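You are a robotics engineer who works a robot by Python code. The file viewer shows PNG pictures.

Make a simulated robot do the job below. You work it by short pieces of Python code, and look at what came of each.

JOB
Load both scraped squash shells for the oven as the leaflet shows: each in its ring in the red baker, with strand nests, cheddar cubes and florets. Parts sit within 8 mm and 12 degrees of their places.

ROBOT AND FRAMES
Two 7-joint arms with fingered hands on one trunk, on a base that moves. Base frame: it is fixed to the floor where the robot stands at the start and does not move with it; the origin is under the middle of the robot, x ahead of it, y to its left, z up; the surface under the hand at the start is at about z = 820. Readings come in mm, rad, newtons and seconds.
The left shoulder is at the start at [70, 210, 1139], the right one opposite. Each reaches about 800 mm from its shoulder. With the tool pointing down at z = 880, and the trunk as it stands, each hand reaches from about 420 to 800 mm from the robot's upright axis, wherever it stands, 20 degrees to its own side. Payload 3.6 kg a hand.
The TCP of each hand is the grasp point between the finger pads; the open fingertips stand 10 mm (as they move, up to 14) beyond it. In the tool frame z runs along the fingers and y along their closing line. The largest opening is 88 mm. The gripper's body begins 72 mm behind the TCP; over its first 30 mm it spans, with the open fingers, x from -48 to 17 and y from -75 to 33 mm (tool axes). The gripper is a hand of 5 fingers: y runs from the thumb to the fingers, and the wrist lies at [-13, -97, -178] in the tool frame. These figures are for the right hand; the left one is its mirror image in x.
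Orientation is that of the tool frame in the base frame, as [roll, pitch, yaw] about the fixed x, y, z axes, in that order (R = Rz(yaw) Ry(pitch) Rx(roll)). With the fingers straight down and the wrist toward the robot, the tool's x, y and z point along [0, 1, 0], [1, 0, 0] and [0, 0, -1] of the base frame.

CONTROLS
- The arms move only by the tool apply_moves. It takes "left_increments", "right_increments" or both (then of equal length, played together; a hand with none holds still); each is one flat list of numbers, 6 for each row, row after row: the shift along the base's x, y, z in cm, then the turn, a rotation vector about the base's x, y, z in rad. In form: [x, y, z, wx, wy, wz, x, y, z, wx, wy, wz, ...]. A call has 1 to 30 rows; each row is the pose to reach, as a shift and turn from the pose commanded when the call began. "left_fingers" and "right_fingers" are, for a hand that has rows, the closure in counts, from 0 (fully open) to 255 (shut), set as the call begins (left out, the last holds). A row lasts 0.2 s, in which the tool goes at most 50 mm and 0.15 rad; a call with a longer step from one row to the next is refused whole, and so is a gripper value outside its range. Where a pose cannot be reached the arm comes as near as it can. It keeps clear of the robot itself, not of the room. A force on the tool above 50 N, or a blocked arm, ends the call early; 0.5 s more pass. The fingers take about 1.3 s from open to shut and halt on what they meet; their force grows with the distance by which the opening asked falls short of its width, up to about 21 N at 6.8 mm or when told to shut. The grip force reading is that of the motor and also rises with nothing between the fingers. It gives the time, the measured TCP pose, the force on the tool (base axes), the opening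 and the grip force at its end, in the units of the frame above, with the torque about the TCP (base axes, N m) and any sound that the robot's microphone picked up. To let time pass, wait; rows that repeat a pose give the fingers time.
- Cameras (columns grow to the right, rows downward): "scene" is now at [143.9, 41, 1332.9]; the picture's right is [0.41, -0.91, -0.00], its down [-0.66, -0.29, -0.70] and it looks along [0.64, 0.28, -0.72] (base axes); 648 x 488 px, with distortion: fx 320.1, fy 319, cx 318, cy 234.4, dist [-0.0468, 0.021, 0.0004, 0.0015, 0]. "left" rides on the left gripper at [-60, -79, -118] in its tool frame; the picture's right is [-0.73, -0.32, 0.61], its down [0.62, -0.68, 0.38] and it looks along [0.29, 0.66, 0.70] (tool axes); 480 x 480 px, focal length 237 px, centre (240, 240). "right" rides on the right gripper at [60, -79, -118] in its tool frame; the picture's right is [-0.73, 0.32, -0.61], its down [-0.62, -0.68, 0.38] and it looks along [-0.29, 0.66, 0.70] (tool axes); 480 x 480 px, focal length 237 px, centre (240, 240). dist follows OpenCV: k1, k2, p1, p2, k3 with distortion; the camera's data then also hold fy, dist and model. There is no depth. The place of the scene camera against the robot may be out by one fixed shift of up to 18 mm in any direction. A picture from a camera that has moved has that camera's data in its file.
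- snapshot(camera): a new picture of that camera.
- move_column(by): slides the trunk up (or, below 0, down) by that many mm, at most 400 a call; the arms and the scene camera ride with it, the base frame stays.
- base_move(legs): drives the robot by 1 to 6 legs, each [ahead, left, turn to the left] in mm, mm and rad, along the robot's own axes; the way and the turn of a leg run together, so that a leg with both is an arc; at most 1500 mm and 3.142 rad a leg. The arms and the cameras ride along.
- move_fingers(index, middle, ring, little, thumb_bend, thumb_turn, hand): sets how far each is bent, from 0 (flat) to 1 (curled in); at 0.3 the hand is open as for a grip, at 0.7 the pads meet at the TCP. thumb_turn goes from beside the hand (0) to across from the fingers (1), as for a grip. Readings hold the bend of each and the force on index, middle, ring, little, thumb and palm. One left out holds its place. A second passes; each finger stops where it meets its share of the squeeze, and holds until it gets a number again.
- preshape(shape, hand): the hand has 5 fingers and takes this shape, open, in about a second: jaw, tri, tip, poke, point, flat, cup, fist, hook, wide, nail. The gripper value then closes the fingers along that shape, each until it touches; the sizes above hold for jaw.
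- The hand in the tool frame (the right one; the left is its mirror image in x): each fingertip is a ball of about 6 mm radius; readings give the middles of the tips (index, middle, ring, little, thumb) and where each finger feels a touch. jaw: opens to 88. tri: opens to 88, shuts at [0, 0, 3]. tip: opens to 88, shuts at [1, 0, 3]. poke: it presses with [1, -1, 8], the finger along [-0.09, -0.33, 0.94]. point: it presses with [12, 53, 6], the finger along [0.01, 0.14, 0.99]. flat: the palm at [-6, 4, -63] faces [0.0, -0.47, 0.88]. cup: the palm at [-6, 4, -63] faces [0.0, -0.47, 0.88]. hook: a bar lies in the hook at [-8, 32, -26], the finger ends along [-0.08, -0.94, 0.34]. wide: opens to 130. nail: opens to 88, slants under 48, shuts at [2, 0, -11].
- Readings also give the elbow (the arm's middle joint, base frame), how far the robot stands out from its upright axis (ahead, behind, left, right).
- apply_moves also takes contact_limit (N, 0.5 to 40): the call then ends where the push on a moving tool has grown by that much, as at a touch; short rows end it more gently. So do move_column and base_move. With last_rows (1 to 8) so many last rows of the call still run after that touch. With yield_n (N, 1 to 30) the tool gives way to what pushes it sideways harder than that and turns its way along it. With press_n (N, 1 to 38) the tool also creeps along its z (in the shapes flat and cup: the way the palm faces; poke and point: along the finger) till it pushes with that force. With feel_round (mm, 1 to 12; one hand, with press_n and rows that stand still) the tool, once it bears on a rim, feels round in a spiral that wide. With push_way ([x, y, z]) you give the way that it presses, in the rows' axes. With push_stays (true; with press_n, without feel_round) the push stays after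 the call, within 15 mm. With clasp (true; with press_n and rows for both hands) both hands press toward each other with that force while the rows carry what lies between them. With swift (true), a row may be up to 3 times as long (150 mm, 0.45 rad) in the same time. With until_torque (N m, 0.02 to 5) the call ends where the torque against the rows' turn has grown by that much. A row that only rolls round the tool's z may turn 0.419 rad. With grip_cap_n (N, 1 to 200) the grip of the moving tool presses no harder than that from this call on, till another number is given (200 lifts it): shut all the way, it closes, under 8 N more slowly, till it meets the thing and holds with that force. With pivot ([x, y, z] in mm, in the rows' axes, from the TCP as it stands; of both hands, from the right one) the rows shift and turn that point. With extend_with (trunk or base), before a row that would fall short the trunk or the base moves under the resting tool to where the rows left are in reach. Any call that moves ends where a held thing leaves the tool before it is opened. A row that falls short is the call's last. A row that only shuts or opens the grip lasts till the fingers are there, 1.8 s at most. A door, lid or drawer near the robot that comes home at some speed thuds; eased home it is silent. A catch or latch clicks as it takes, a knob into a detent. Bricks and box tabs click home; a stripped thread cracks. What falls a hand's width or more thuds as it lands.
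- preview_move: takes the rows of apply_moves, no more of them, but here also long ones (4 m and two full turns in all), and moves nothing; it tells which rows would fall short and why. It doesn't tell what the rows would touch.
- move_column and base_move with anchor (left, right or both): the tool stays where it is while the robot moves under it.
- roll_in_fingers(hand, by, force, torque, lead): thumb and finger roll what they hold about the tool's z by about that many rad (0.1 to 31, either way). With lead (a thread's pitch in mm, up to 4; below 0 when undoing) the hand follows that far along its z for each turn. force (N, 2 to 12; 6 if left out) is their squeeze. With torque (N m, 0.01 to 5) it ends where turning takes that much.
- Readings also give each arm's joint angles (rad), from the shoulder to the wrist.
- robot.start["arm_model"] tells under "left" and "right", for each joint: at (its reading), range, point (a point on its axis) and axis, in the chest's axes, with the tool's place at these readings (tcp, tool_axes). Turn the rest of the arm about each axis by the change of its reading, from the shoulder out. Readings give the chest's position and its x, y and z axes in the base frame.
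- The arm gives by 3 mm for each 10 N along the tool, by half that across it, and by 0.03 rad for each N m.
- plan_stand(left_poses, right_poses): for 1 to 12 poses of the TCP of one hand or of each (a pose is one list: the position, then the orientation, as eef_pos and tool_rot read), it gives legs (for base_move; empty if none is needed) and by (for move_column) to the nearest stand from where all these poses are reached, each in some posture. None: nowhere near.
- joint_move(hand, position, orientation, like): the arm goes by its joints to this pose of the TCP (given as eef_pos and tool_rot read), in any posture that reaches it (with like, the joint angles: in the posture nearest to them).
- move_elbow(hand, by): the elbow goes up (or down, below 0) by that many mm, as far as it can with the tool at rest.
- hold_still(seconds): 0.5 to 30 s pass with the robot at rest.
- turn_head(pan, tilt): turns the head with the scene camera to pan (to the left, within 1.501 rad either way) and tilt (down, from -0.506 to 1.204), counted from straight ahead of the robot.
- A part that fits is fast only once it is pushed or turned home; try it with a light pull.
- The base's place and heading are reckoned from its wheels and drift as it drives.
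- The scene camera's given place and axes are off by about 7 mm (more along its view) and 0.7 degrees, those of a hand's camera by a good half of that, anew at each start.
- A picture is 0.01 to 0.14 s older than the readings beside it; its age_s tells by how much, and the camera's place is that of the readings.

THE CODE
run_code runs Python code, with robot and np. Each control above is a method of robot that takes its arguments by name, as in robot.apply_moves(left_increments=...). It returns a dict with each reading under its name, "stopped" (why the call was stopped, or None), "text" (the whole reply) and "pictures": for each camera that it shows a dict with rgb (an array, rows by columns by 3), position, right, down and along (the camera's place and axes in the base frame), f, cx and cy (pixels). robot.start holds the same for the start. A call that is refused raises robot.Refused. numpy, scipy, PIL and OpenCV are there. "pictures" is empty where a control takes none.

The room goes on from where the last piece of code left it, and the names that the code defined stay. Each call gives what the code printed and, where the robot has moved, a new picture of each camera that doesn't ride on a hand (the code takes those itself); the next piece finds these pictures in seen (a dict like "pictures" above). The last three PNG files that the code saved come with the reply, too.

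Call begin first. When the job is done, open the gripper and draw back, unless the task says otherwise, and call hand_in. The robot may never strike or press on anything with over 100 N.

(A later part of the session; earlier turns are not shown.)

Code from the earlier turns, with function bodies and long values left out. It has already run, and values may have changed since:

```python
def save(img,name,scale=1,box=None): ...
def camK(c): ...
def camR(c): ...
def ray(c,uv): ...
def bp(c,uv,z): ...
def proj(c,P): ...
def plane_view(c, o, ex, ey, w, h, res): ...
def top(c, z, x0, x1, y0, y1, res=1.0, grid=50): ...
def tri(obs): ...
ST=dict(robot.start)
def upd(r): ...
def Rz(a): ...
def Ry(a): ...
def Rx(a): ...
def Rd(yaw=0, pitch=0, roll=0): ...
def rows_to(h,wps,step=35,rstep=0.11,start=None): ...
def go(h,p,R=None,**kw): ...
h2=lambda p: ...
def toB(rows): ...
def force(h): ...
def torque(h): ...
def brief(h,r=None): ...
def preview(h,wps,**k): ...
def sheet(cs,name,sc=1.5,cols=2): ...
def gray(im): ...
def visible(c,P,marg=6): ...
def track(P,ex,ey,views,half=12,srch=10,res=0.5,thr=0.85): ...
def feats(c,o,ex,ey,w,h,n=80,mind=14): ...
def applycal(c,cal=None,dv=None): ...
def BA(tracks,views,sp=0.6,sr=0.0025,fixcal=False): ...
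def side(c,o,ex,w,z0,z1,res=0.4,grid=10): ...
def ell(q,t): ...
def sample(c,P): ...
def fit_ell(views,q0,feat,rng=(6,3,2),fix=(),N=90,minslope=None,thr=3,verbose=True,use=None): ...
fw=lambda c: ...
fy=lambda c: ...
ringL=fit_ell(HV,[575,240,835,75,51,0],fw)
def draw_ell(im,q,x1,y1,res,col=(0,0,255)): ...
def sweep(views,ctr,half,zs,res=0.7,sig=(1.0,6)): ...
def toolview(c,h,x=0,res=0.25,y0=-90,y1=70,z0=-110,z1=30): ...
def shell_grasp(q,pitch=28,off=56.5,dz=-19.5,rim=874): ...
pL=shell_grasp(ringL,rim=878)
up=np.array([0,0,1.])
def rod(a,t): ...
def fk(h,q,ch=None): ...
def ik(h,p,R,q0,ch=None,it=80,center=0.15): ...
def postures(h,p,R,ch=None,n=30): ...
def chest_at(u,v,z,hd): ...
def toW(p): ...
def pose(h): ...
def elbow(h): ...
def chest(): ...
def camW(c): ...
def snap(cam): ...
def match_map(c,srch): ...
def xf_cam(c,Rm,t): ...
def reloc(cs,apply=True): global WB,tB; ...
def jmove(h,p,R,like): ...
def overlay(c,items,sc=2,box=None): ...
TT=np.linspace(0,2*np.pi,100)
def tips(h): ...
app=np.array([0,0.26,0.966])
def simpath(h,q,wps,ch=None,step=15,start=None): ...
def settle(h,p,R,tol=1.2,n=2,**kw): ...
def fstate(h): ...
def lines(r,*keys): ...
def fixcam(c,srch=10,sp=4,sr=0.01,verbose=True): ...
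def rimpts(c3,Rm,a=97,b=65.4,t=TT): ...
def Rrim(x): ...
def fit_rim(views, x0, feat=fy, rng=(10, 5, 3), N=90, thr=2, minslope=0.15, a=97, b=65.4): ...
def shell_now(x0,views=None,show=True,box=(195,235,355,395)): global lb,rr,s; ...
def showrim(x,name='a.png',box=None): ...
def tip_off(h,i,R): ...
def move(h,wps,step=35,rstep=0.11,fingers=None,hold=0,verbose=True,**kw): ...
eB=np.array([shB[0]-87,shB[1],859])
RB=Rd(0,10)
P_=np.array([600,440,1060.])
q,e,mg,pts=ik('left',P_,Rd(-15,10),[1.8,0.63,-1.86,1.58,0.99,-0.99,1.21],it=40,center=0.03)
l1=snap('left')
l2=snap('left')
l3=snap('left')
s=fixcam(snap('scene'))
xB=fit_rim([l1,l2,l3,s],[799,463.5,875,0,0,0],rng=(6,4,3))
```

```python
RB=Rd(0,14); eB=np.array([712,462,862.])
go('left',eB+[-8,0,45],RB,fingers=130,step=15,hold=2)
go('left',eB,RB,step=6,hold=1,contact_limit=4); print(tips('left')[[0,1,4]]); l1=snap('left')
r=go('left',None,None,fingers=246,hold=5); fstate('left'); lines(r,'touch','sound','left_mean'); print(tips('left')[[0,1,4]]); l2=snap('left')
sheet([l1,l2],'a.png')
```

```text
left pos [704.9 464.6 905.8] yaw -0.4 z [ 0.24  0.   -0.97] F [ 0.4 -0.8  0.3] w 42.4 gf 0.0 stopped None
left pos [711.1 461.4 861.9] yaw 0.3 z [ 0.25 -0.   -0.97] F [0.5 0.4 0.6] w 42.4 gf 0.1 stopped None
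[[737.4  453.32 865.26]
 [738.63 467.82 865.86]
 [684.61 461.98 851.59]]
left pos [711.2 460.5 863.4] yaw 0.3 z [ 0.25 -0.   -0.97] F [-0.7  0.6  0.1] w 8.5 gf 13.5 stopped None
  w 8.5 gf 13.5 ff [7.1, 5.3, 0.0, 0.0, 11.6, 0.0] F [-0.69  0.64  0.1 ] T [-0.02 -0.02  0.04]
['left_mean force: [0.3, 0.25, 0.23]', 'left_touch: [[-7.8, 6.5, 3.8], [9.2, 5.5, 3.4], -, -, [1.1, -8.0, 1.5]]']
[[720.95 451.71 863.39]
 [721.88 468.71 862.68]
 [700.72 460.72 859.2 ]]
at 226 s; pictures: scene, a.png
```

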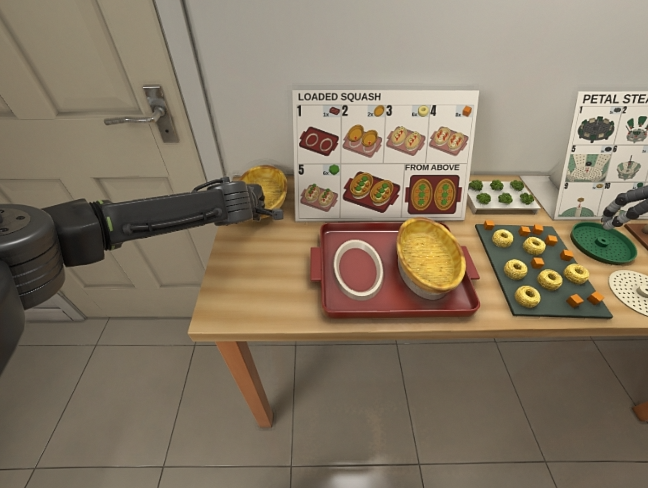

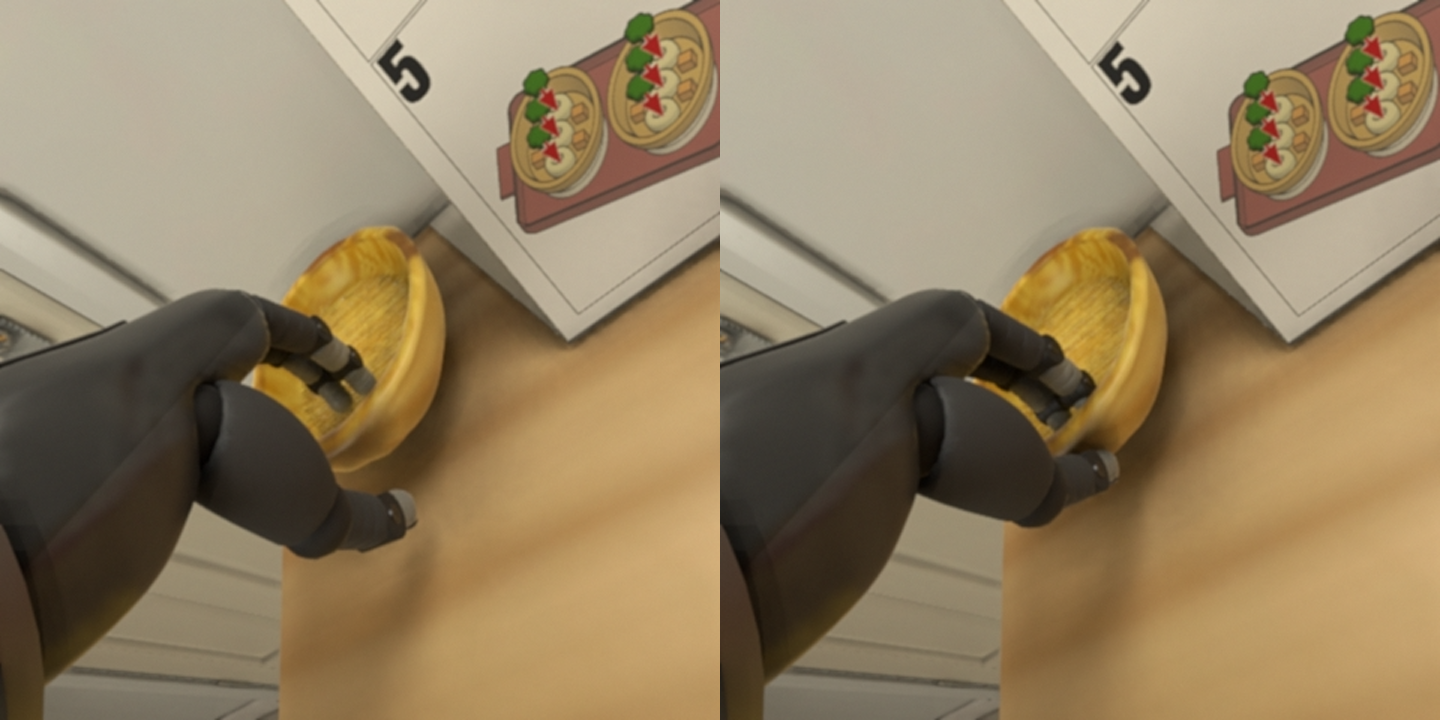

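```python
p,R=pose('left')
wps=[(p+[-10,0,3],None),(p+[-110,0,3],None)]
r=move('left',wps,step=8,hold=1); fstate('left'); l1=snap('left')
preview('left',[([497,450,p[2]+3],Rd(-5,10))])
r=move('left',[([497,450,p[2]+3],Rd(-5,10))],step=8,hold=1); fstate('left'); print(ST['left_joint angles']); l2=snap('left')
sheet([l1,l2],'a.png')
```

```text
left pos [601.3 460.8 866.8] yaw 0.2 z [ 0.25 -0.   -0.97] F [ 0.2  0.7 -0.8] w 8.5 gf 17.4 stopped None
  w 8.5 gf 17.4 ff [7.6, 7.8, 0.1, 0.0, 14.4, 0.0] F [ 0.23  0.67 -0.8 ] T [ 0.01 -0.06  0.  ]
every row is in reach
left pos [497.2 449.8 866.8] yaw -5.1 z [ 0.17 -0.01 -0.98] F [ 0.4  0.4 -0.6] w 8.4 gf 12.4 stopped None
  w 8.4 gf 12.4 ff [7.7, 5.9, 0.0, 0.0, 11.9, 0.1] F [ 0.39  0.43 -0.6 ] T [-0.03 -0.05  0.02]
[1.421, 0.778, -1.885, 2.189, 0.37, -1.262, 1.662]
at 233 s; pictures: scene, a.png
```

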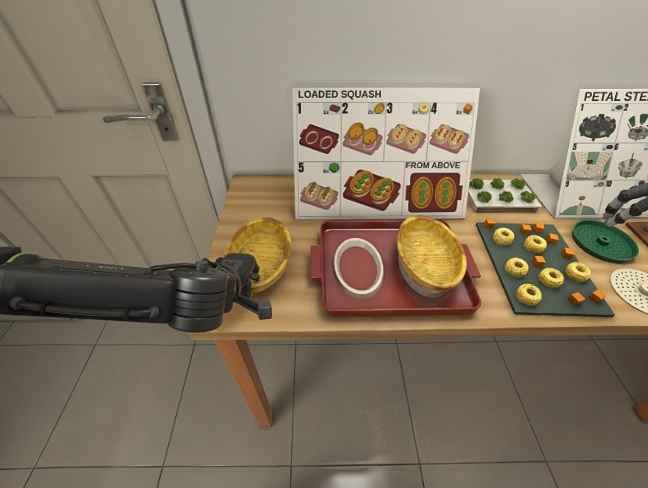

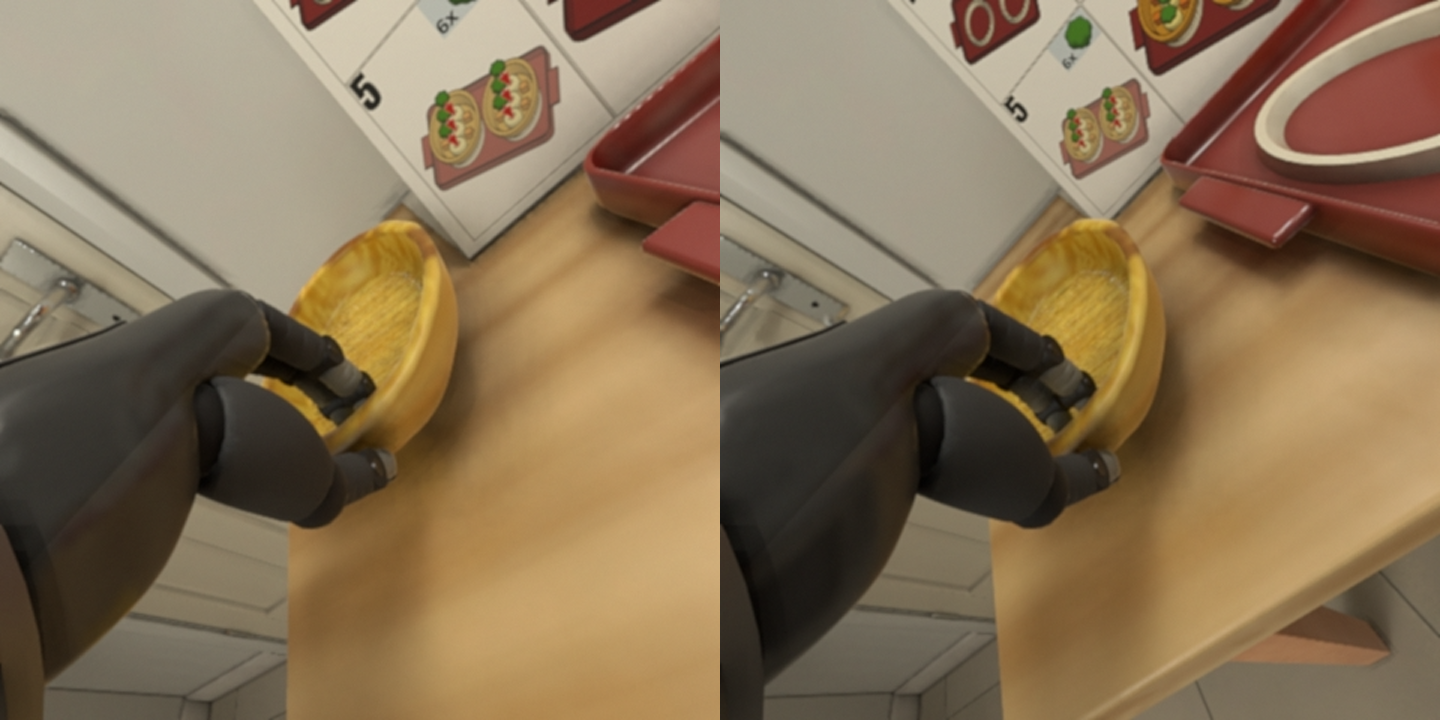

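```python
p,R=pose('left'); go('left',p+[0,0,-3],None,step=2)
go('left',None,None,fingers=140,hold=3)
p,R=pose('left'); go('left',p+[-5,0,45],None,step=8)
go('left',[560,460,1000],Rd(-12,10),step=20); l0=snap('left')
go('left',[580,470,1080],Rd(-25,10),step=25)
P_,R_=np.array([570,500,1080.]),Rd(-70,22)
q,e,mg,pts=ik('left',P_,R_,[1.5,0.9,-1.55,1.5,-0.7,0.9,2.0],it=40,center=0.03); print(q,e,mg)
if e<1: jmove('left',P_,R_,q)
l1=snap('left')
go('left',[580,520,1010],Rd(-80,22),step=20,rstep=0.06,hold=2); l2=snap('left')
s=fixcam(snap('scene'))
xB=fit_rim([l0,l1,l2,s],[585,455,875,0,0,2],rng=(10,6,4,3))
sheet([overlay(c,[(rimpts(xB[:3],Rrim(xB))[0],(0,0,255)),(ell(ringL,TT)[0],(0,255,0))]) for c in (l1,l2)],'a.png')
```

```text
left pos [496.4 450.2 863.7] yaw -5.1 z [ 0.17 -0.01 -0.98] F [-1.5  0.3  0.6] w 8.5 gf 12.7 stopped None
left pos [497.1 449.9 862.9] yaw -5.1 z [ 0.17 -0.02 -0.98] F [-0.4 -0.3  0.6] w 39.5 gf 0.1 stopped None
left pos [493.1 450.6 908.3] yaw -5.1 z [ 0.17 -0.02 -0.98] F [-0.1  0.2  0.3] w 39.5 gf 0.0 stopped None
left pos [559.  459.8 997.8] yaw -11.9 z [ 0.17 -0.03 -0.99] F [ 0.1 -0.4  0.6] w 39.6 gf 0.1 stopped None
left pos [ 581.1  469.7 1082.1] yaw -25.3 z [ 0.15 -0.07 -0.99] F [ 0.4 -0.8 -0.9] w 39.6 gf 0.0 stopped None
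[ 1.69  1.   -1.59  1.6  -0.79  0.85  2.28] 7.479043389109414e-13 0.5653647601705073
left pos [ 569.3  500.  1077.7] yaw -70.1 z [ 0.13 -0.35 -0.93] F [-0.  -0.2 -0.4] w 39.6 gf 0.1 stopped None
[1.651, 1.007, -1.532, 1.62, -0.841, 0.859, 2.316] [ 273.94  798.16 1178.9 ]
left pos [ 580.8  520.1 1012.5] yaw -79.9 z [ 0.06 -0.37 -0.93] F [-0.4 -0.1  0. ] w 39.6 gf 0.1 stopped None
fixcam scene 82 [ 0.35 -1.71 -0.81] [-0.04 -0.14 -0.06]
rim [583.9  452.27 869.03 -11.34   0.87   6.61] [42, 39, 34, 39] med 0.92
at 247 s; pictures: scene, a.png
```

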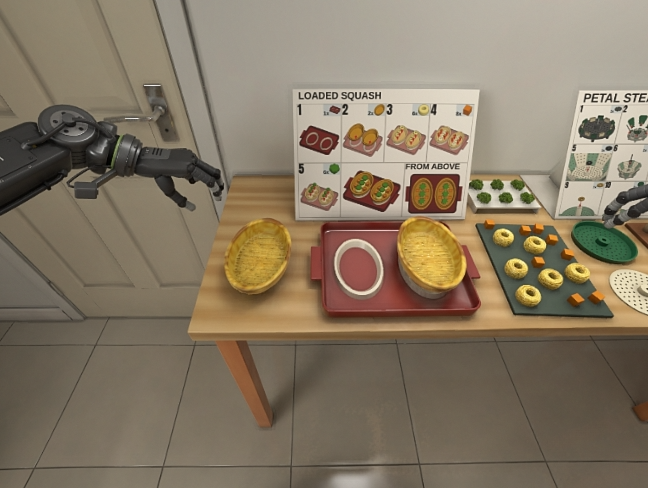

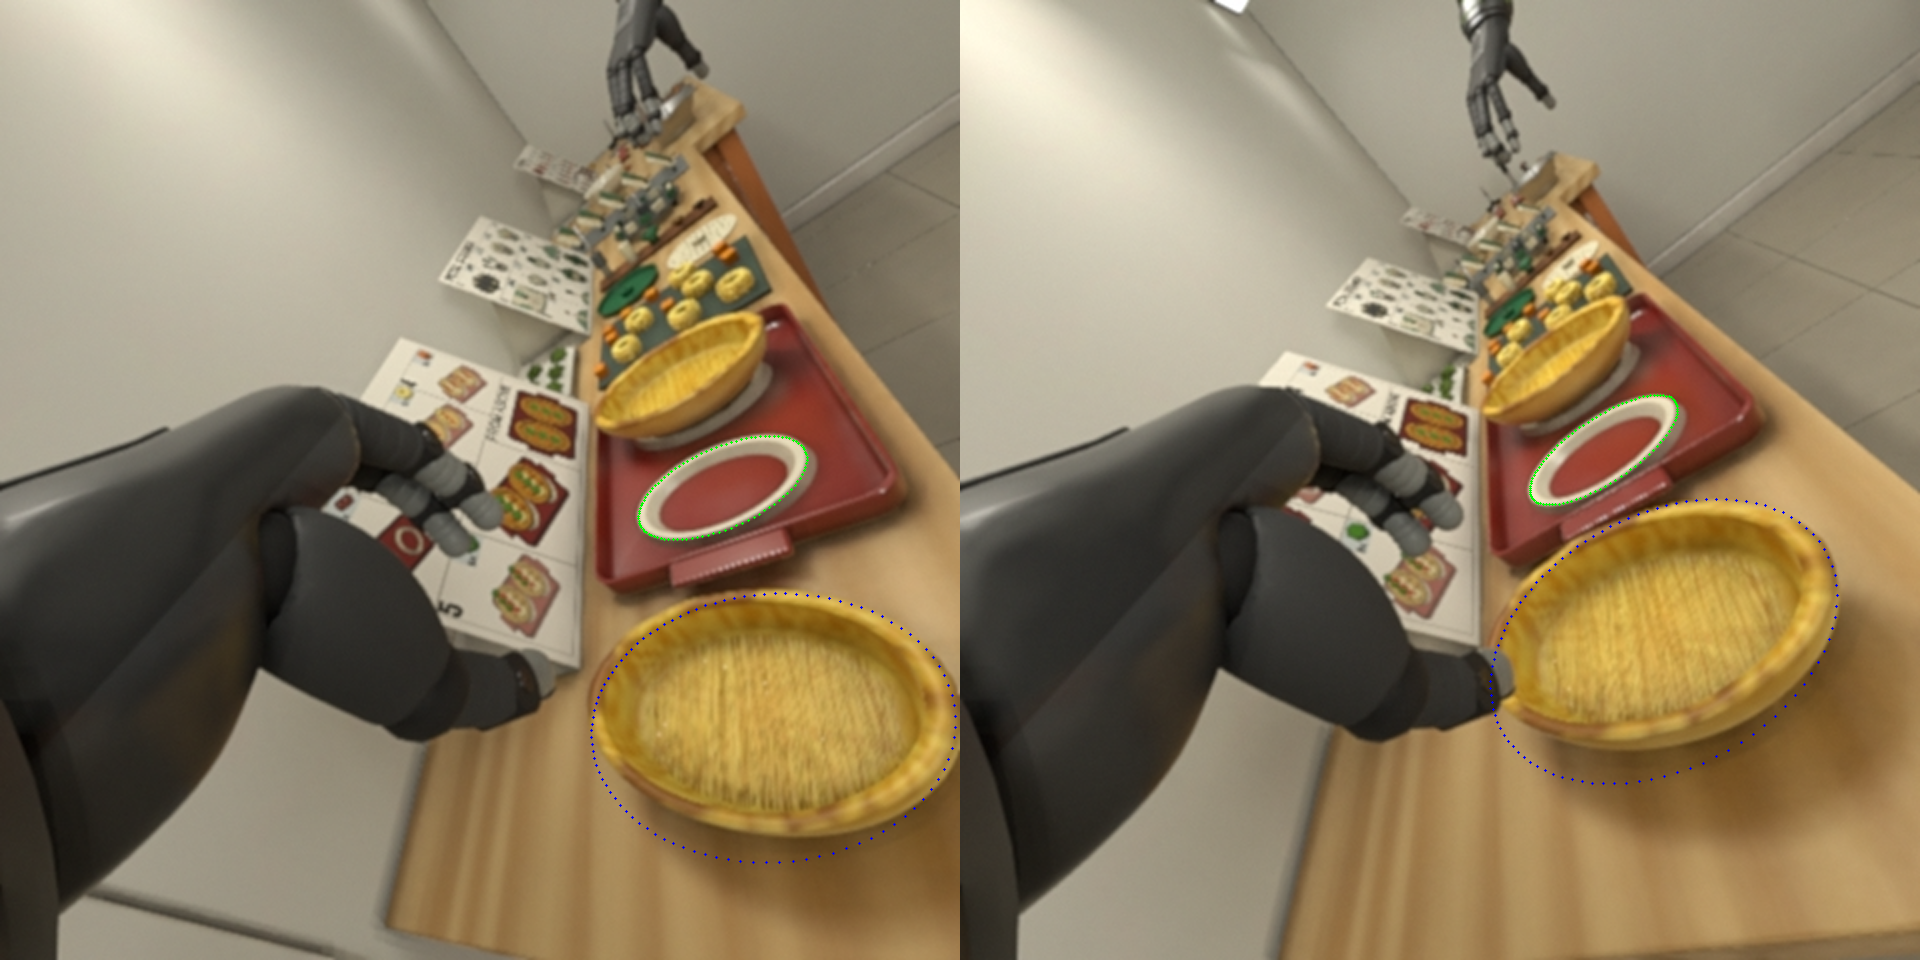

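```python
shB=fit_ell([l0,l1,l2,s],[585,449,875.5,96.5,65.4,-1],fy,minslope=0.1,thr=2,fix=(2,3,4),rng=(7,4,2))
sheet([draw_ell(top(c,875.5,470,700,360,540,0.4),shB,700,540,.4) for c in (l0,l1,l2,s)],'a.png',cols=4)
gB=shell_grasp(shB); print(gB[0])
preview('left',[(gB[0]+50*app,gB[1]),gB,(gB[0]+66*up,gB[1]),(pL[0]+66*up,pL[1]),pL])
```

```text
[582.15 443.97 875.5   96.5   65.4   -6.16] n 160 views 4 med 0.49
[588.21 500.15 854.5 ]
every row is in reach
at 247 s; pictures: scene, a.png
```

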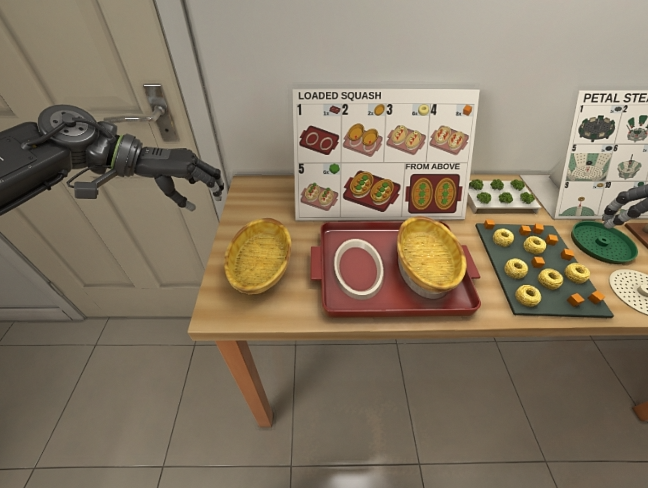

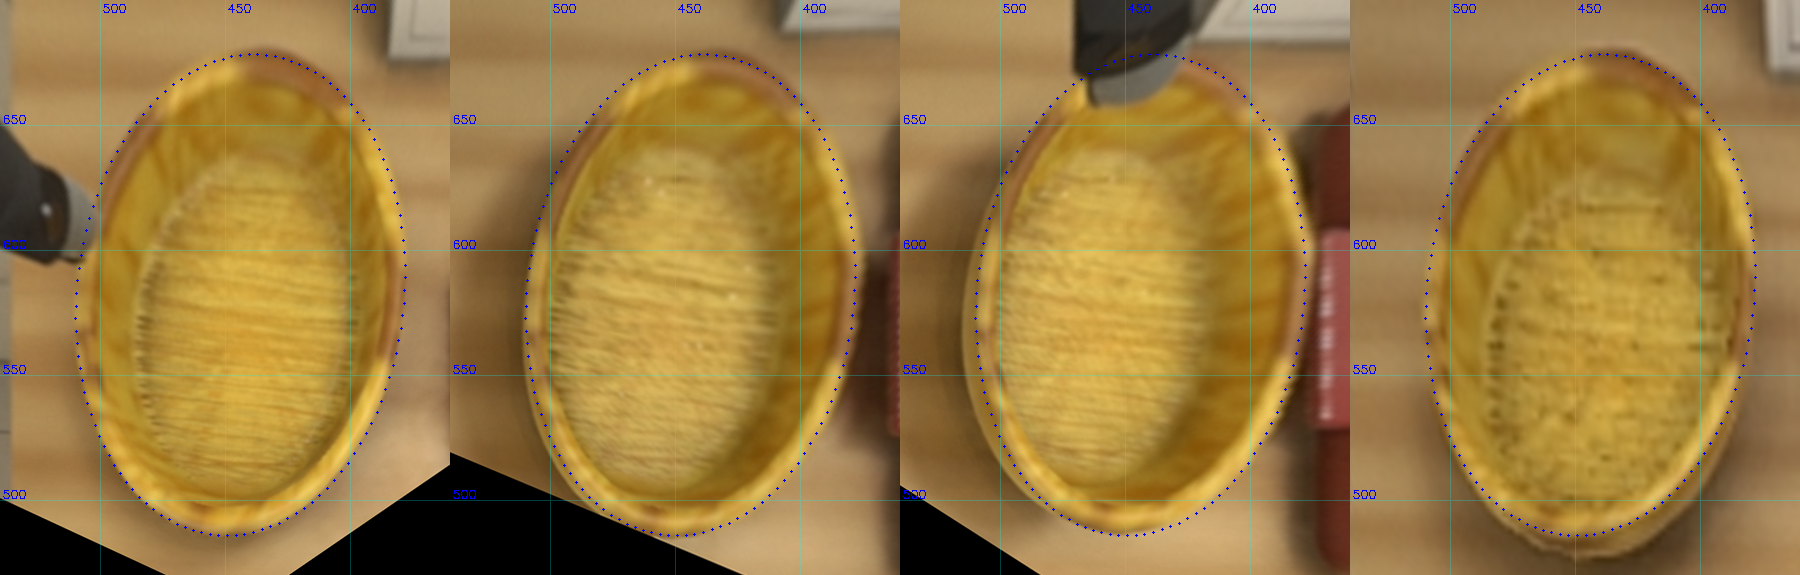

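```python
go('right',[560,-60,1020],Rd(75))
gB=shell_grasp(shB+[0.5,-0.5,0,0,0,0],pitch=30,off=55.5,dz=-16.5)
go('left',gB[0]+50*app,gB[1],step=20,fingers=130,hold=2)
l=snap('left'); chk=fit_ell([l],shB,fy,minslope=0.1,thr=2,fix=(2,3,4,5))
if np.linalg.norm(chk[:2]-shB[:2])<5:
    r=go('left',gB[0],gB[1],step=6,hold=1,contact_limit=4); print(tips('left')[[0,1,4]])
    r=go('left',None,None,fingers=253,hold=5); fstate('left'); lines(r,'touch','sound','left_mean')
    p,R=pose('left'); pB0=p.copy(); r=go('left',p+[0,0,36],None,step=5,hold=2); fstate('left'); lines(r,'touch','sound','left_mean')
    x=shell_now([582,441,895,17,0,-6])
```

```text
right pos [ 558.9  -59.8 1020.9] yaw 75.2 z [ 0.  0. -1.] F [-0.1  0.5  0.4] w 86.7 gf 0.1 stopped None
left pos [589.7 509.9 906.2] yaw -96.0 z [-0.05 -0.5  -0.86] F [-0.1 -0.4  0.5] w 43.0 gf 0.0 stopped None
[583.83 441.68 875.5   96.5   65.4   -6.16] n 22 views 1 med 0.51
left pos [589.2 499.3 856.2] yaw -96.0 z [-0.05 -0.5  -0.87] F [-1.4 -0.8  0.2] w 43.0 gf 0.1 stopped None
[[579.28 474.02 867.52]
 [594.68 473.16 867.2 ]
 [592.23 521.82 839.58]]
left pos [588.2 499.5 855.5] yaw -96.3 z [-0.06 -0.5  -0.87] F [ 0.1 -0.   0.5] w 3.0 gf 20.6 stopped None
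  w 3.0 gf 20.6 ff [7.4, 12.3, 0.0, 0.0, 17.9, 0.1] F [ 0.1  -0.02  0.5 ] T [-0.    0.05 -0.04]
['left_mean force: [0.11, -0.09, 0.03]', 'left_touch: [[-8.0, 1.1, 3.3], [8.3, 5.1, 2.8], -, -, [2.9, -5.4, 2.6]]']
left pos [588.9 499.9 891.2] yaw -96.4 z [-0.06 -0.49 -0.87] F [-0.5  0.5 -3.1] w 3.1 gf 20.7 stopped None
  w 3.1 gf 20.7 ff [9.8, 8.3, 0.0, 0.1, 22.0, 0.0] F [-0.51  0.51 -3.1 ] T [ 0.16  0.03 -0.02]
['left_mean force: [0.22, 0.03, -2.97]', 'left_touch: [[-6.5, 5.0, 2.7], [5.2, 0.5, 0.2], -, -, [-4.0, -7.4, 3.4]]']
rim [591.11 451.37 896.42  12.62   3.62 -19.33] [7, 32, 24] med 0.81
at 260 s; pictures: scene, e.png
```

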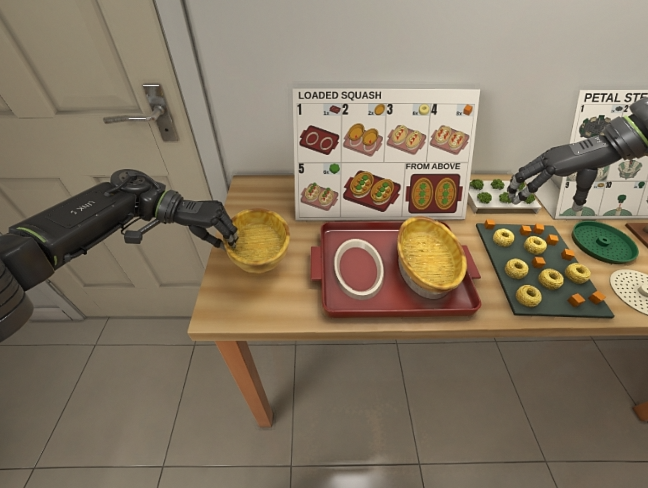

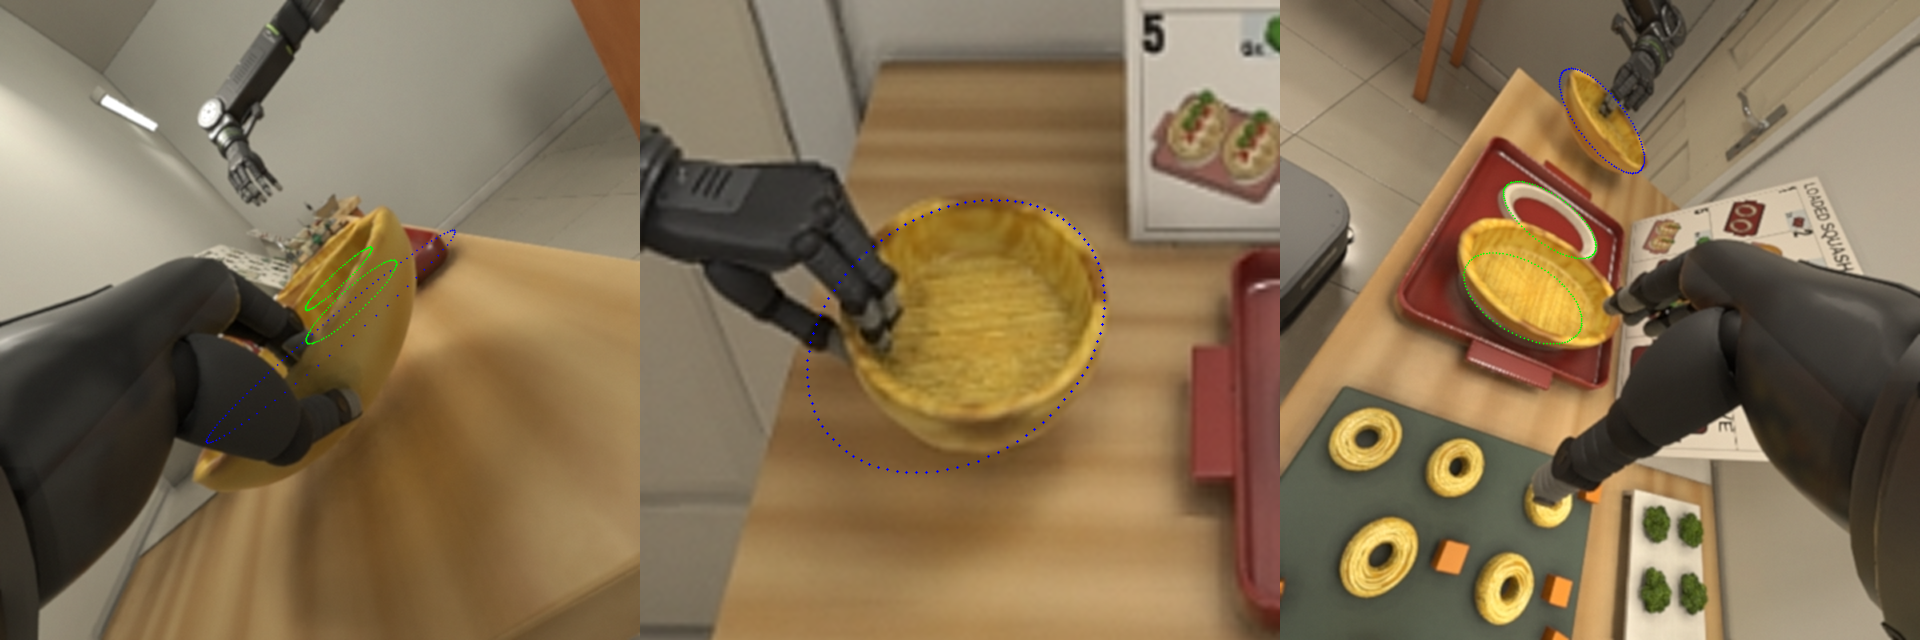

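```python
p,R=pose('left'); r=go('left',[p[0],p[1],859],None,step=4,hold=2,contact_limit=6); fstate('left'); lines(r,'touch','sound','left_mean')
s=fixcam(snap('scene')); a=top(s,875.5,450,720,340,560,0.4)
r=go('left',None,None,fingers=140,hold=4); fstate('left'); print(tips('left')[[0,1,4]])
s=fixcam(snap('scene')); b=top(s,875.5,450,720,340,560,0.4)
sheet([a,b],'a.png')
```

```text
left pos [588.5 499.5 860.1] yaw -96.5 z [-0.06 -0.5  -0.87] F [-0.3  0.3 -1.4] w 3.2 gf 20.5 stopped None
  w 3.2 gf 20.5 ff [8.2, 10.7, 0.0, 0.1, 18.0, 0.0] F [-0.26  0.25 -1.4 ] T [0.08 0.   0.  ]
['left_mean force: [-0.37, -0.12, -2.15]', 'left_touch: [[-9.1, 4.4, 2.5], [8.3, 3.3, 2.6], -, -, [1.0, -5.0, 1.4]]']
fixcam scene 82 [ 0.43 -1.75 -0.67] [-0.04 -0.13 -0.06]
left pos [588.1 499.1 860.5] yaw -96.4 z [-0.06 -0.5  -0.86] F [ 0.3 -0.1 -0.3] w 40.0 gf 0.2 stopped None
  w 40.0 gf 0.2 ff [0.1, 0.0, 0.1, 0.0, 0.0, 0.0] F [ 0.29 -0.06 -0.3 ] T [ 0.01 -0.02 -0.02]
[[576.82 475.52 870.01]
 [593.14 473.88 871.52]
 [591.12 521.56 845.2 ]]
fixcam scene 82 [ 0.42 -1.7  -0.65] [-0.04 -0.13 -0.06]
at 264 s; pictures: scene, a.png
```

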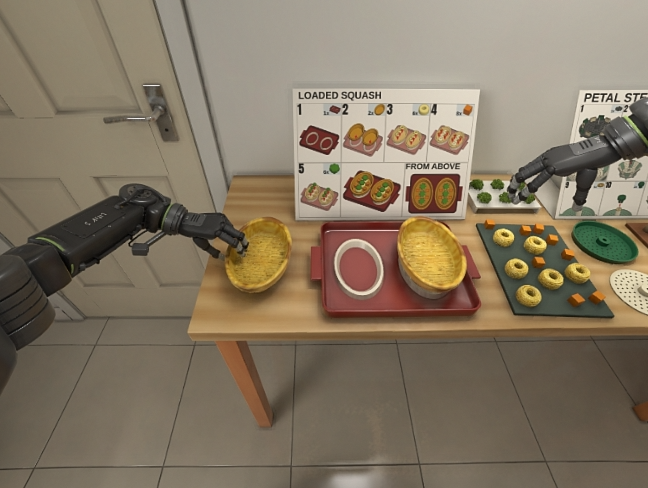

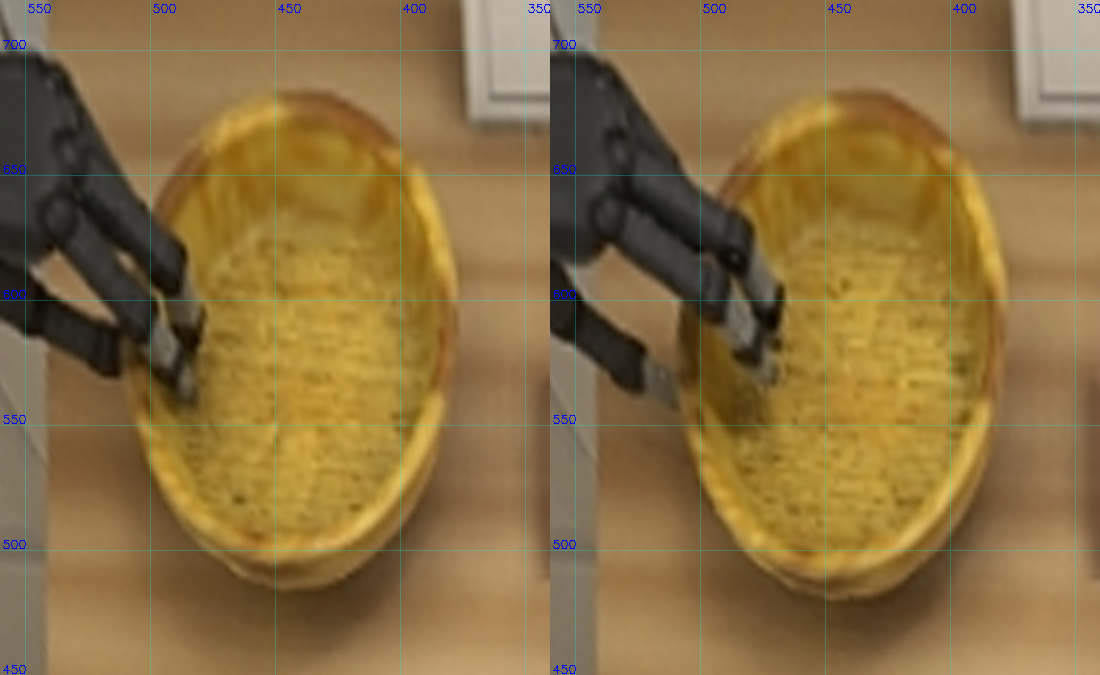

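```python
l=snap('left'); rr=snap('right')
shB=fit_ell([l,s,rr],[587,443,875.5,96.5,65.4,-5],fy,minslope=0.1,thr=2,fix=(2,3,4),rng=(5,3,2))
gB=shell_grasp(shB,pitch=28,off=54.5,dz=-16); gB=(gB[0]+Rz(shB[5])@[3.5,0,0],gB[1]); print(gB[0])
r=go('left',gB[0],gB[1],step=3,hold=2,contact_limit=4); print(tips('left')[[0,1,4]])
r=go('left',None,None,fingers=249,hold=5); fstate('left'); lines(r,'touch','sound','left_mean')
p,R=pose('left'); pB0=p.copy(); r=go('left',p+[0,0,34],None,step=5,hold=2); fstate('left'); lines(r,'touch','sound','left_mean')
x=shell_now([587,441,893,19,0,-5])
```

```text
[585.59 443.63 875.5   96.5   65.4   -5.35] n 71 views 3 med 0.67
[594.16 497.57 858.  ]
left pos [594.9 497.6 856.9] yaw -95.4 z [-0.04 -0.47 -0.88] F [0.1 0.5 0.5] w 40.0 gf 0.1 stopped None
[[584.02 473.44 865.39]
 [600.36 472.02 866.91]
 [597.63 520.69 842.54]]
left pos [594.9 497.6 856.8] yaw -95.4 z [-0.04 -0.47 -0.88] F [ 0.  -0.4  0.3] w 6.0 gf 14.1 stopped None
  w 6.0 gf 14.1 ff [4.9, 6.5, 0.1, 0.0, 11.7, 0.0] F [ 0.02 -0.41  0.3 ] T [0.04 0.03 0.05]
['left_mean force: [-0.07, 0.06, -0.02]', 'left_touch: [[-8.7, 3.0, 2.8], [5.4, 2.1, 1.6], -, -, [-1.0, -5.5, 3.1]]']
left pos [594.8 497.4 892.9] yaw -95.2 z [-0.04 -0.46 -0.89] F [-0.5 -0.1 -2.8] w 5.7 gf 12.3 stopped None
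  w 5.7 gf 12.3 ff [6.8, 7.4, 0.1, 0.1, 13.9, 0.1] F [-0.53 -0.1  -2.8 ] T [ 0.15 -0.01  0.  ]
['left_mean force: [-0.31, 0.33, -2.86]', 'left_touch: [[-7.9, 4.0, 0.7], [6.2, 4.2, 1.5], -, -, [0.1, -6.8, 3.5]]']
rim [588.91 439.38 896.39  12.32  -0.13  -3.98] [30, 37, 42] med 0.47
at 271 s; pictures: scene, e.png
```

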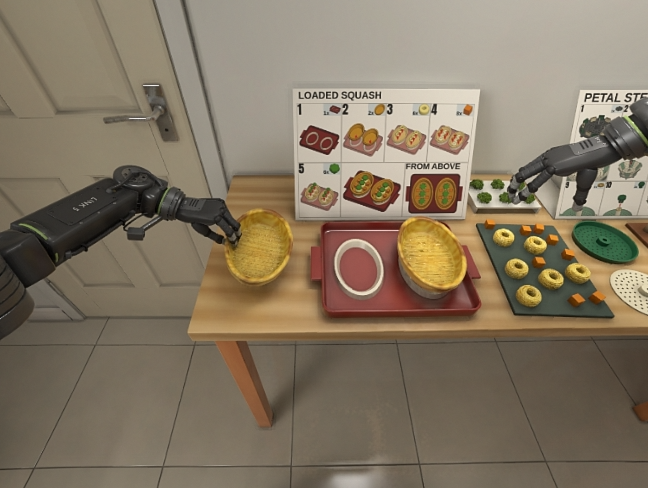

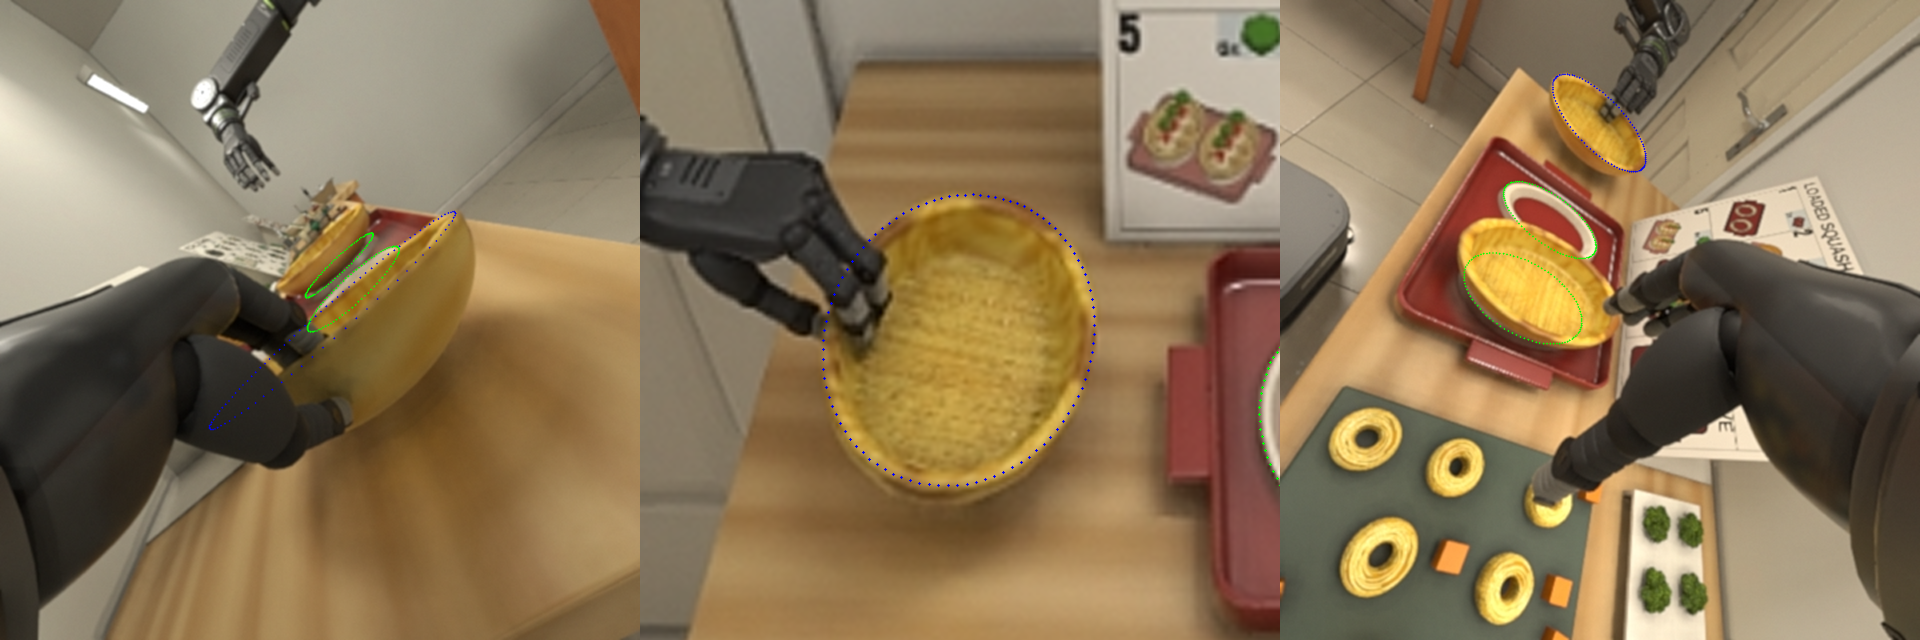

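```python
Rp=Rd(-91.3,28)
p,R=pose('left'); go('left',p+[0,0,23],None,step=6)
r=go('left',[578.6,293,916],Rp,step=13,hold=1); fstate('left'); lines(r,'touch','sound')
r=go('left',[578.6,293,895],Rp,step=6,hold=1,contact_limit=4); fstate('left')
x=shell_now([576.5,235,896,14,0,0])
```

```text
left pos [593.6 498.1 914.9] yaw -95.2 z [-0.04 -0.46 -0.88] F [ 0.6  0.1 -3. ] w 6.4 gf 13.1 stopped None
left pos [580.2 292.4 915.6] yaw -91.6 z [-0.01 -0.47 -0.88] F [ 0.2 -1.  -3.3] w 6.1 gf 11.8 stopped None
  w 6.1 gf 11.8 ff [7.0, 7.1, 0.1, 0.1, 13.9, 0.0] F [ 0.22 -0.96 -3.3 ] T [ 0.15 -0.03 -0.03]
['left_touch: [[-7.0, 2.9, 0.8], [6.4, 4.0, 2.9], -, -, [1.0, -7.3, 3.8]]']
left pos [577.6 291.8 894.9] yaw -91.0 z [-0.01 -0.47 -0.88] F [-0.2 -0.4 -2.7] w 4.7 gf 11.4 stopped None
  w 4.7 gf 11.4 ff [7.4, 7.1, 0.0, 0.1, 14.5, 0.0] F [-0.17 -0.37 -2.7 ] T [ 0.14 -0.01  0.  ]
rim [577.38 235.03 899.1   12.06  -0.84   4.11] [25, 48, 37] med 0.51
at 278 s; pictures: scene, e.png
```

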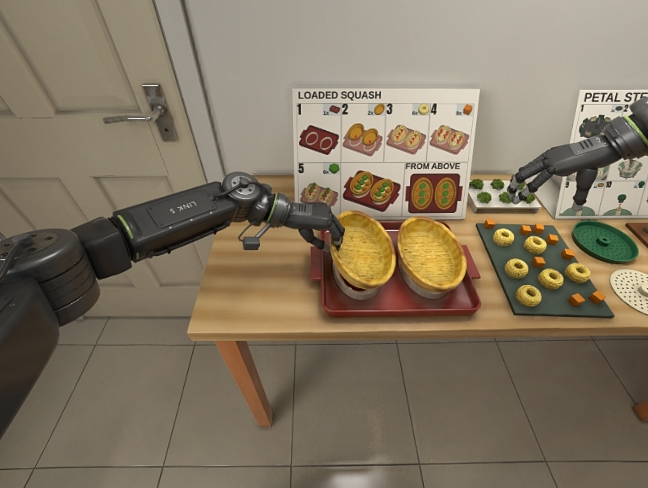

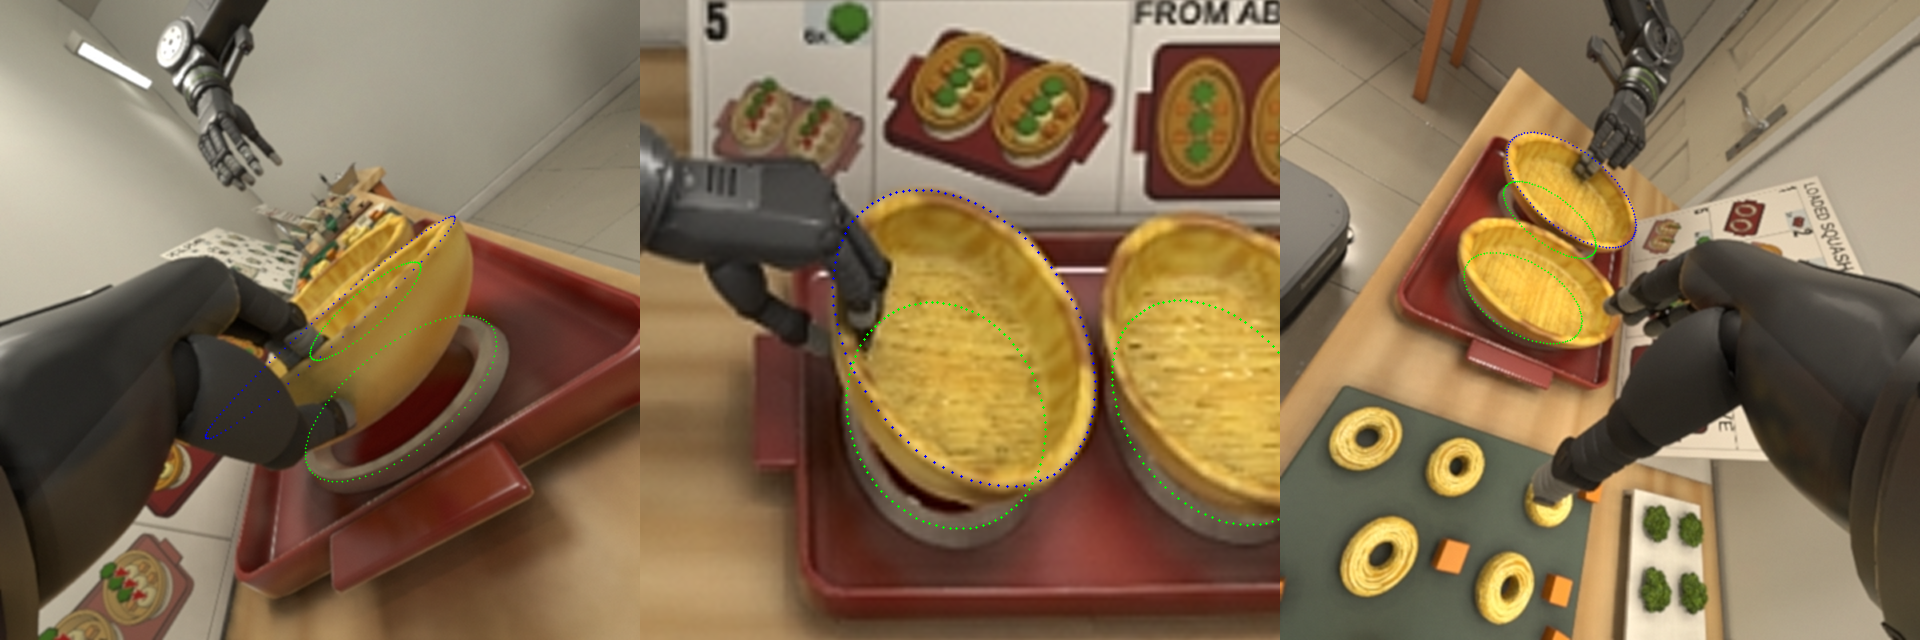

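```python
Rp=Rd(-95.1,30)
go('left',[580.6,291.6,890],Rp,step=2,rstep=0.02,hold=1); x=shell_now([576.5,235,896,11,0,0],show=False)
d=np.array([576.4,234.8])-x[:2]; print(d)
p,R=pose('left'); Rp=Rz(-x[5])@R; d=d+[np.radians(x[5])*56,0]
r=go('left',[p[0]+d[0],p[1]+d[1],864],Rp,step=3,hold=2,contact_limit=5.5); fstate('left'); lines(r,'touch','sound','left_mean')
x=shell_now([576.5,238,882,1,0,0])
```

```text
left pos [582.  292.7 890.9] yaw -95.3 z [-0.04 -0.5  -0.86] F [-0.3 -0.3 -3.2] w 6.5 gf 13.5 stopped None
rim [581.32 234.64 895.14  10.78  -1.05   4.24] [24, 48, 42] med 0.54
[-4.92  0.16]
left pos [580.4 294.  864. ] yaw -99.2 z [-0.08 -0.49 -0.87] F [0.4 0.3 0.4] w 4.7 gf 12.1 stopped None
  w 4.7 gf 12.1 ff [5.4, 6.9, 0.1, 0.1, 12.3, 0.1] F [0.37 0.34 0.4 ] T [ 0.01 -0.01  0.03]
['left_mean force: [-0.54, -0.29, -0.19]', 'left_touch: [[-6.7, 1.8, 1.5], [5.8, 2.4, 2.1], -, -, [0.0, -7.1, 3.1]]']
rim [574.63 237.89 880.21   0.52   0.05  -3.15] [29, 45, 39] med 0.57
at 283 s; pictures: scene, e.png
```

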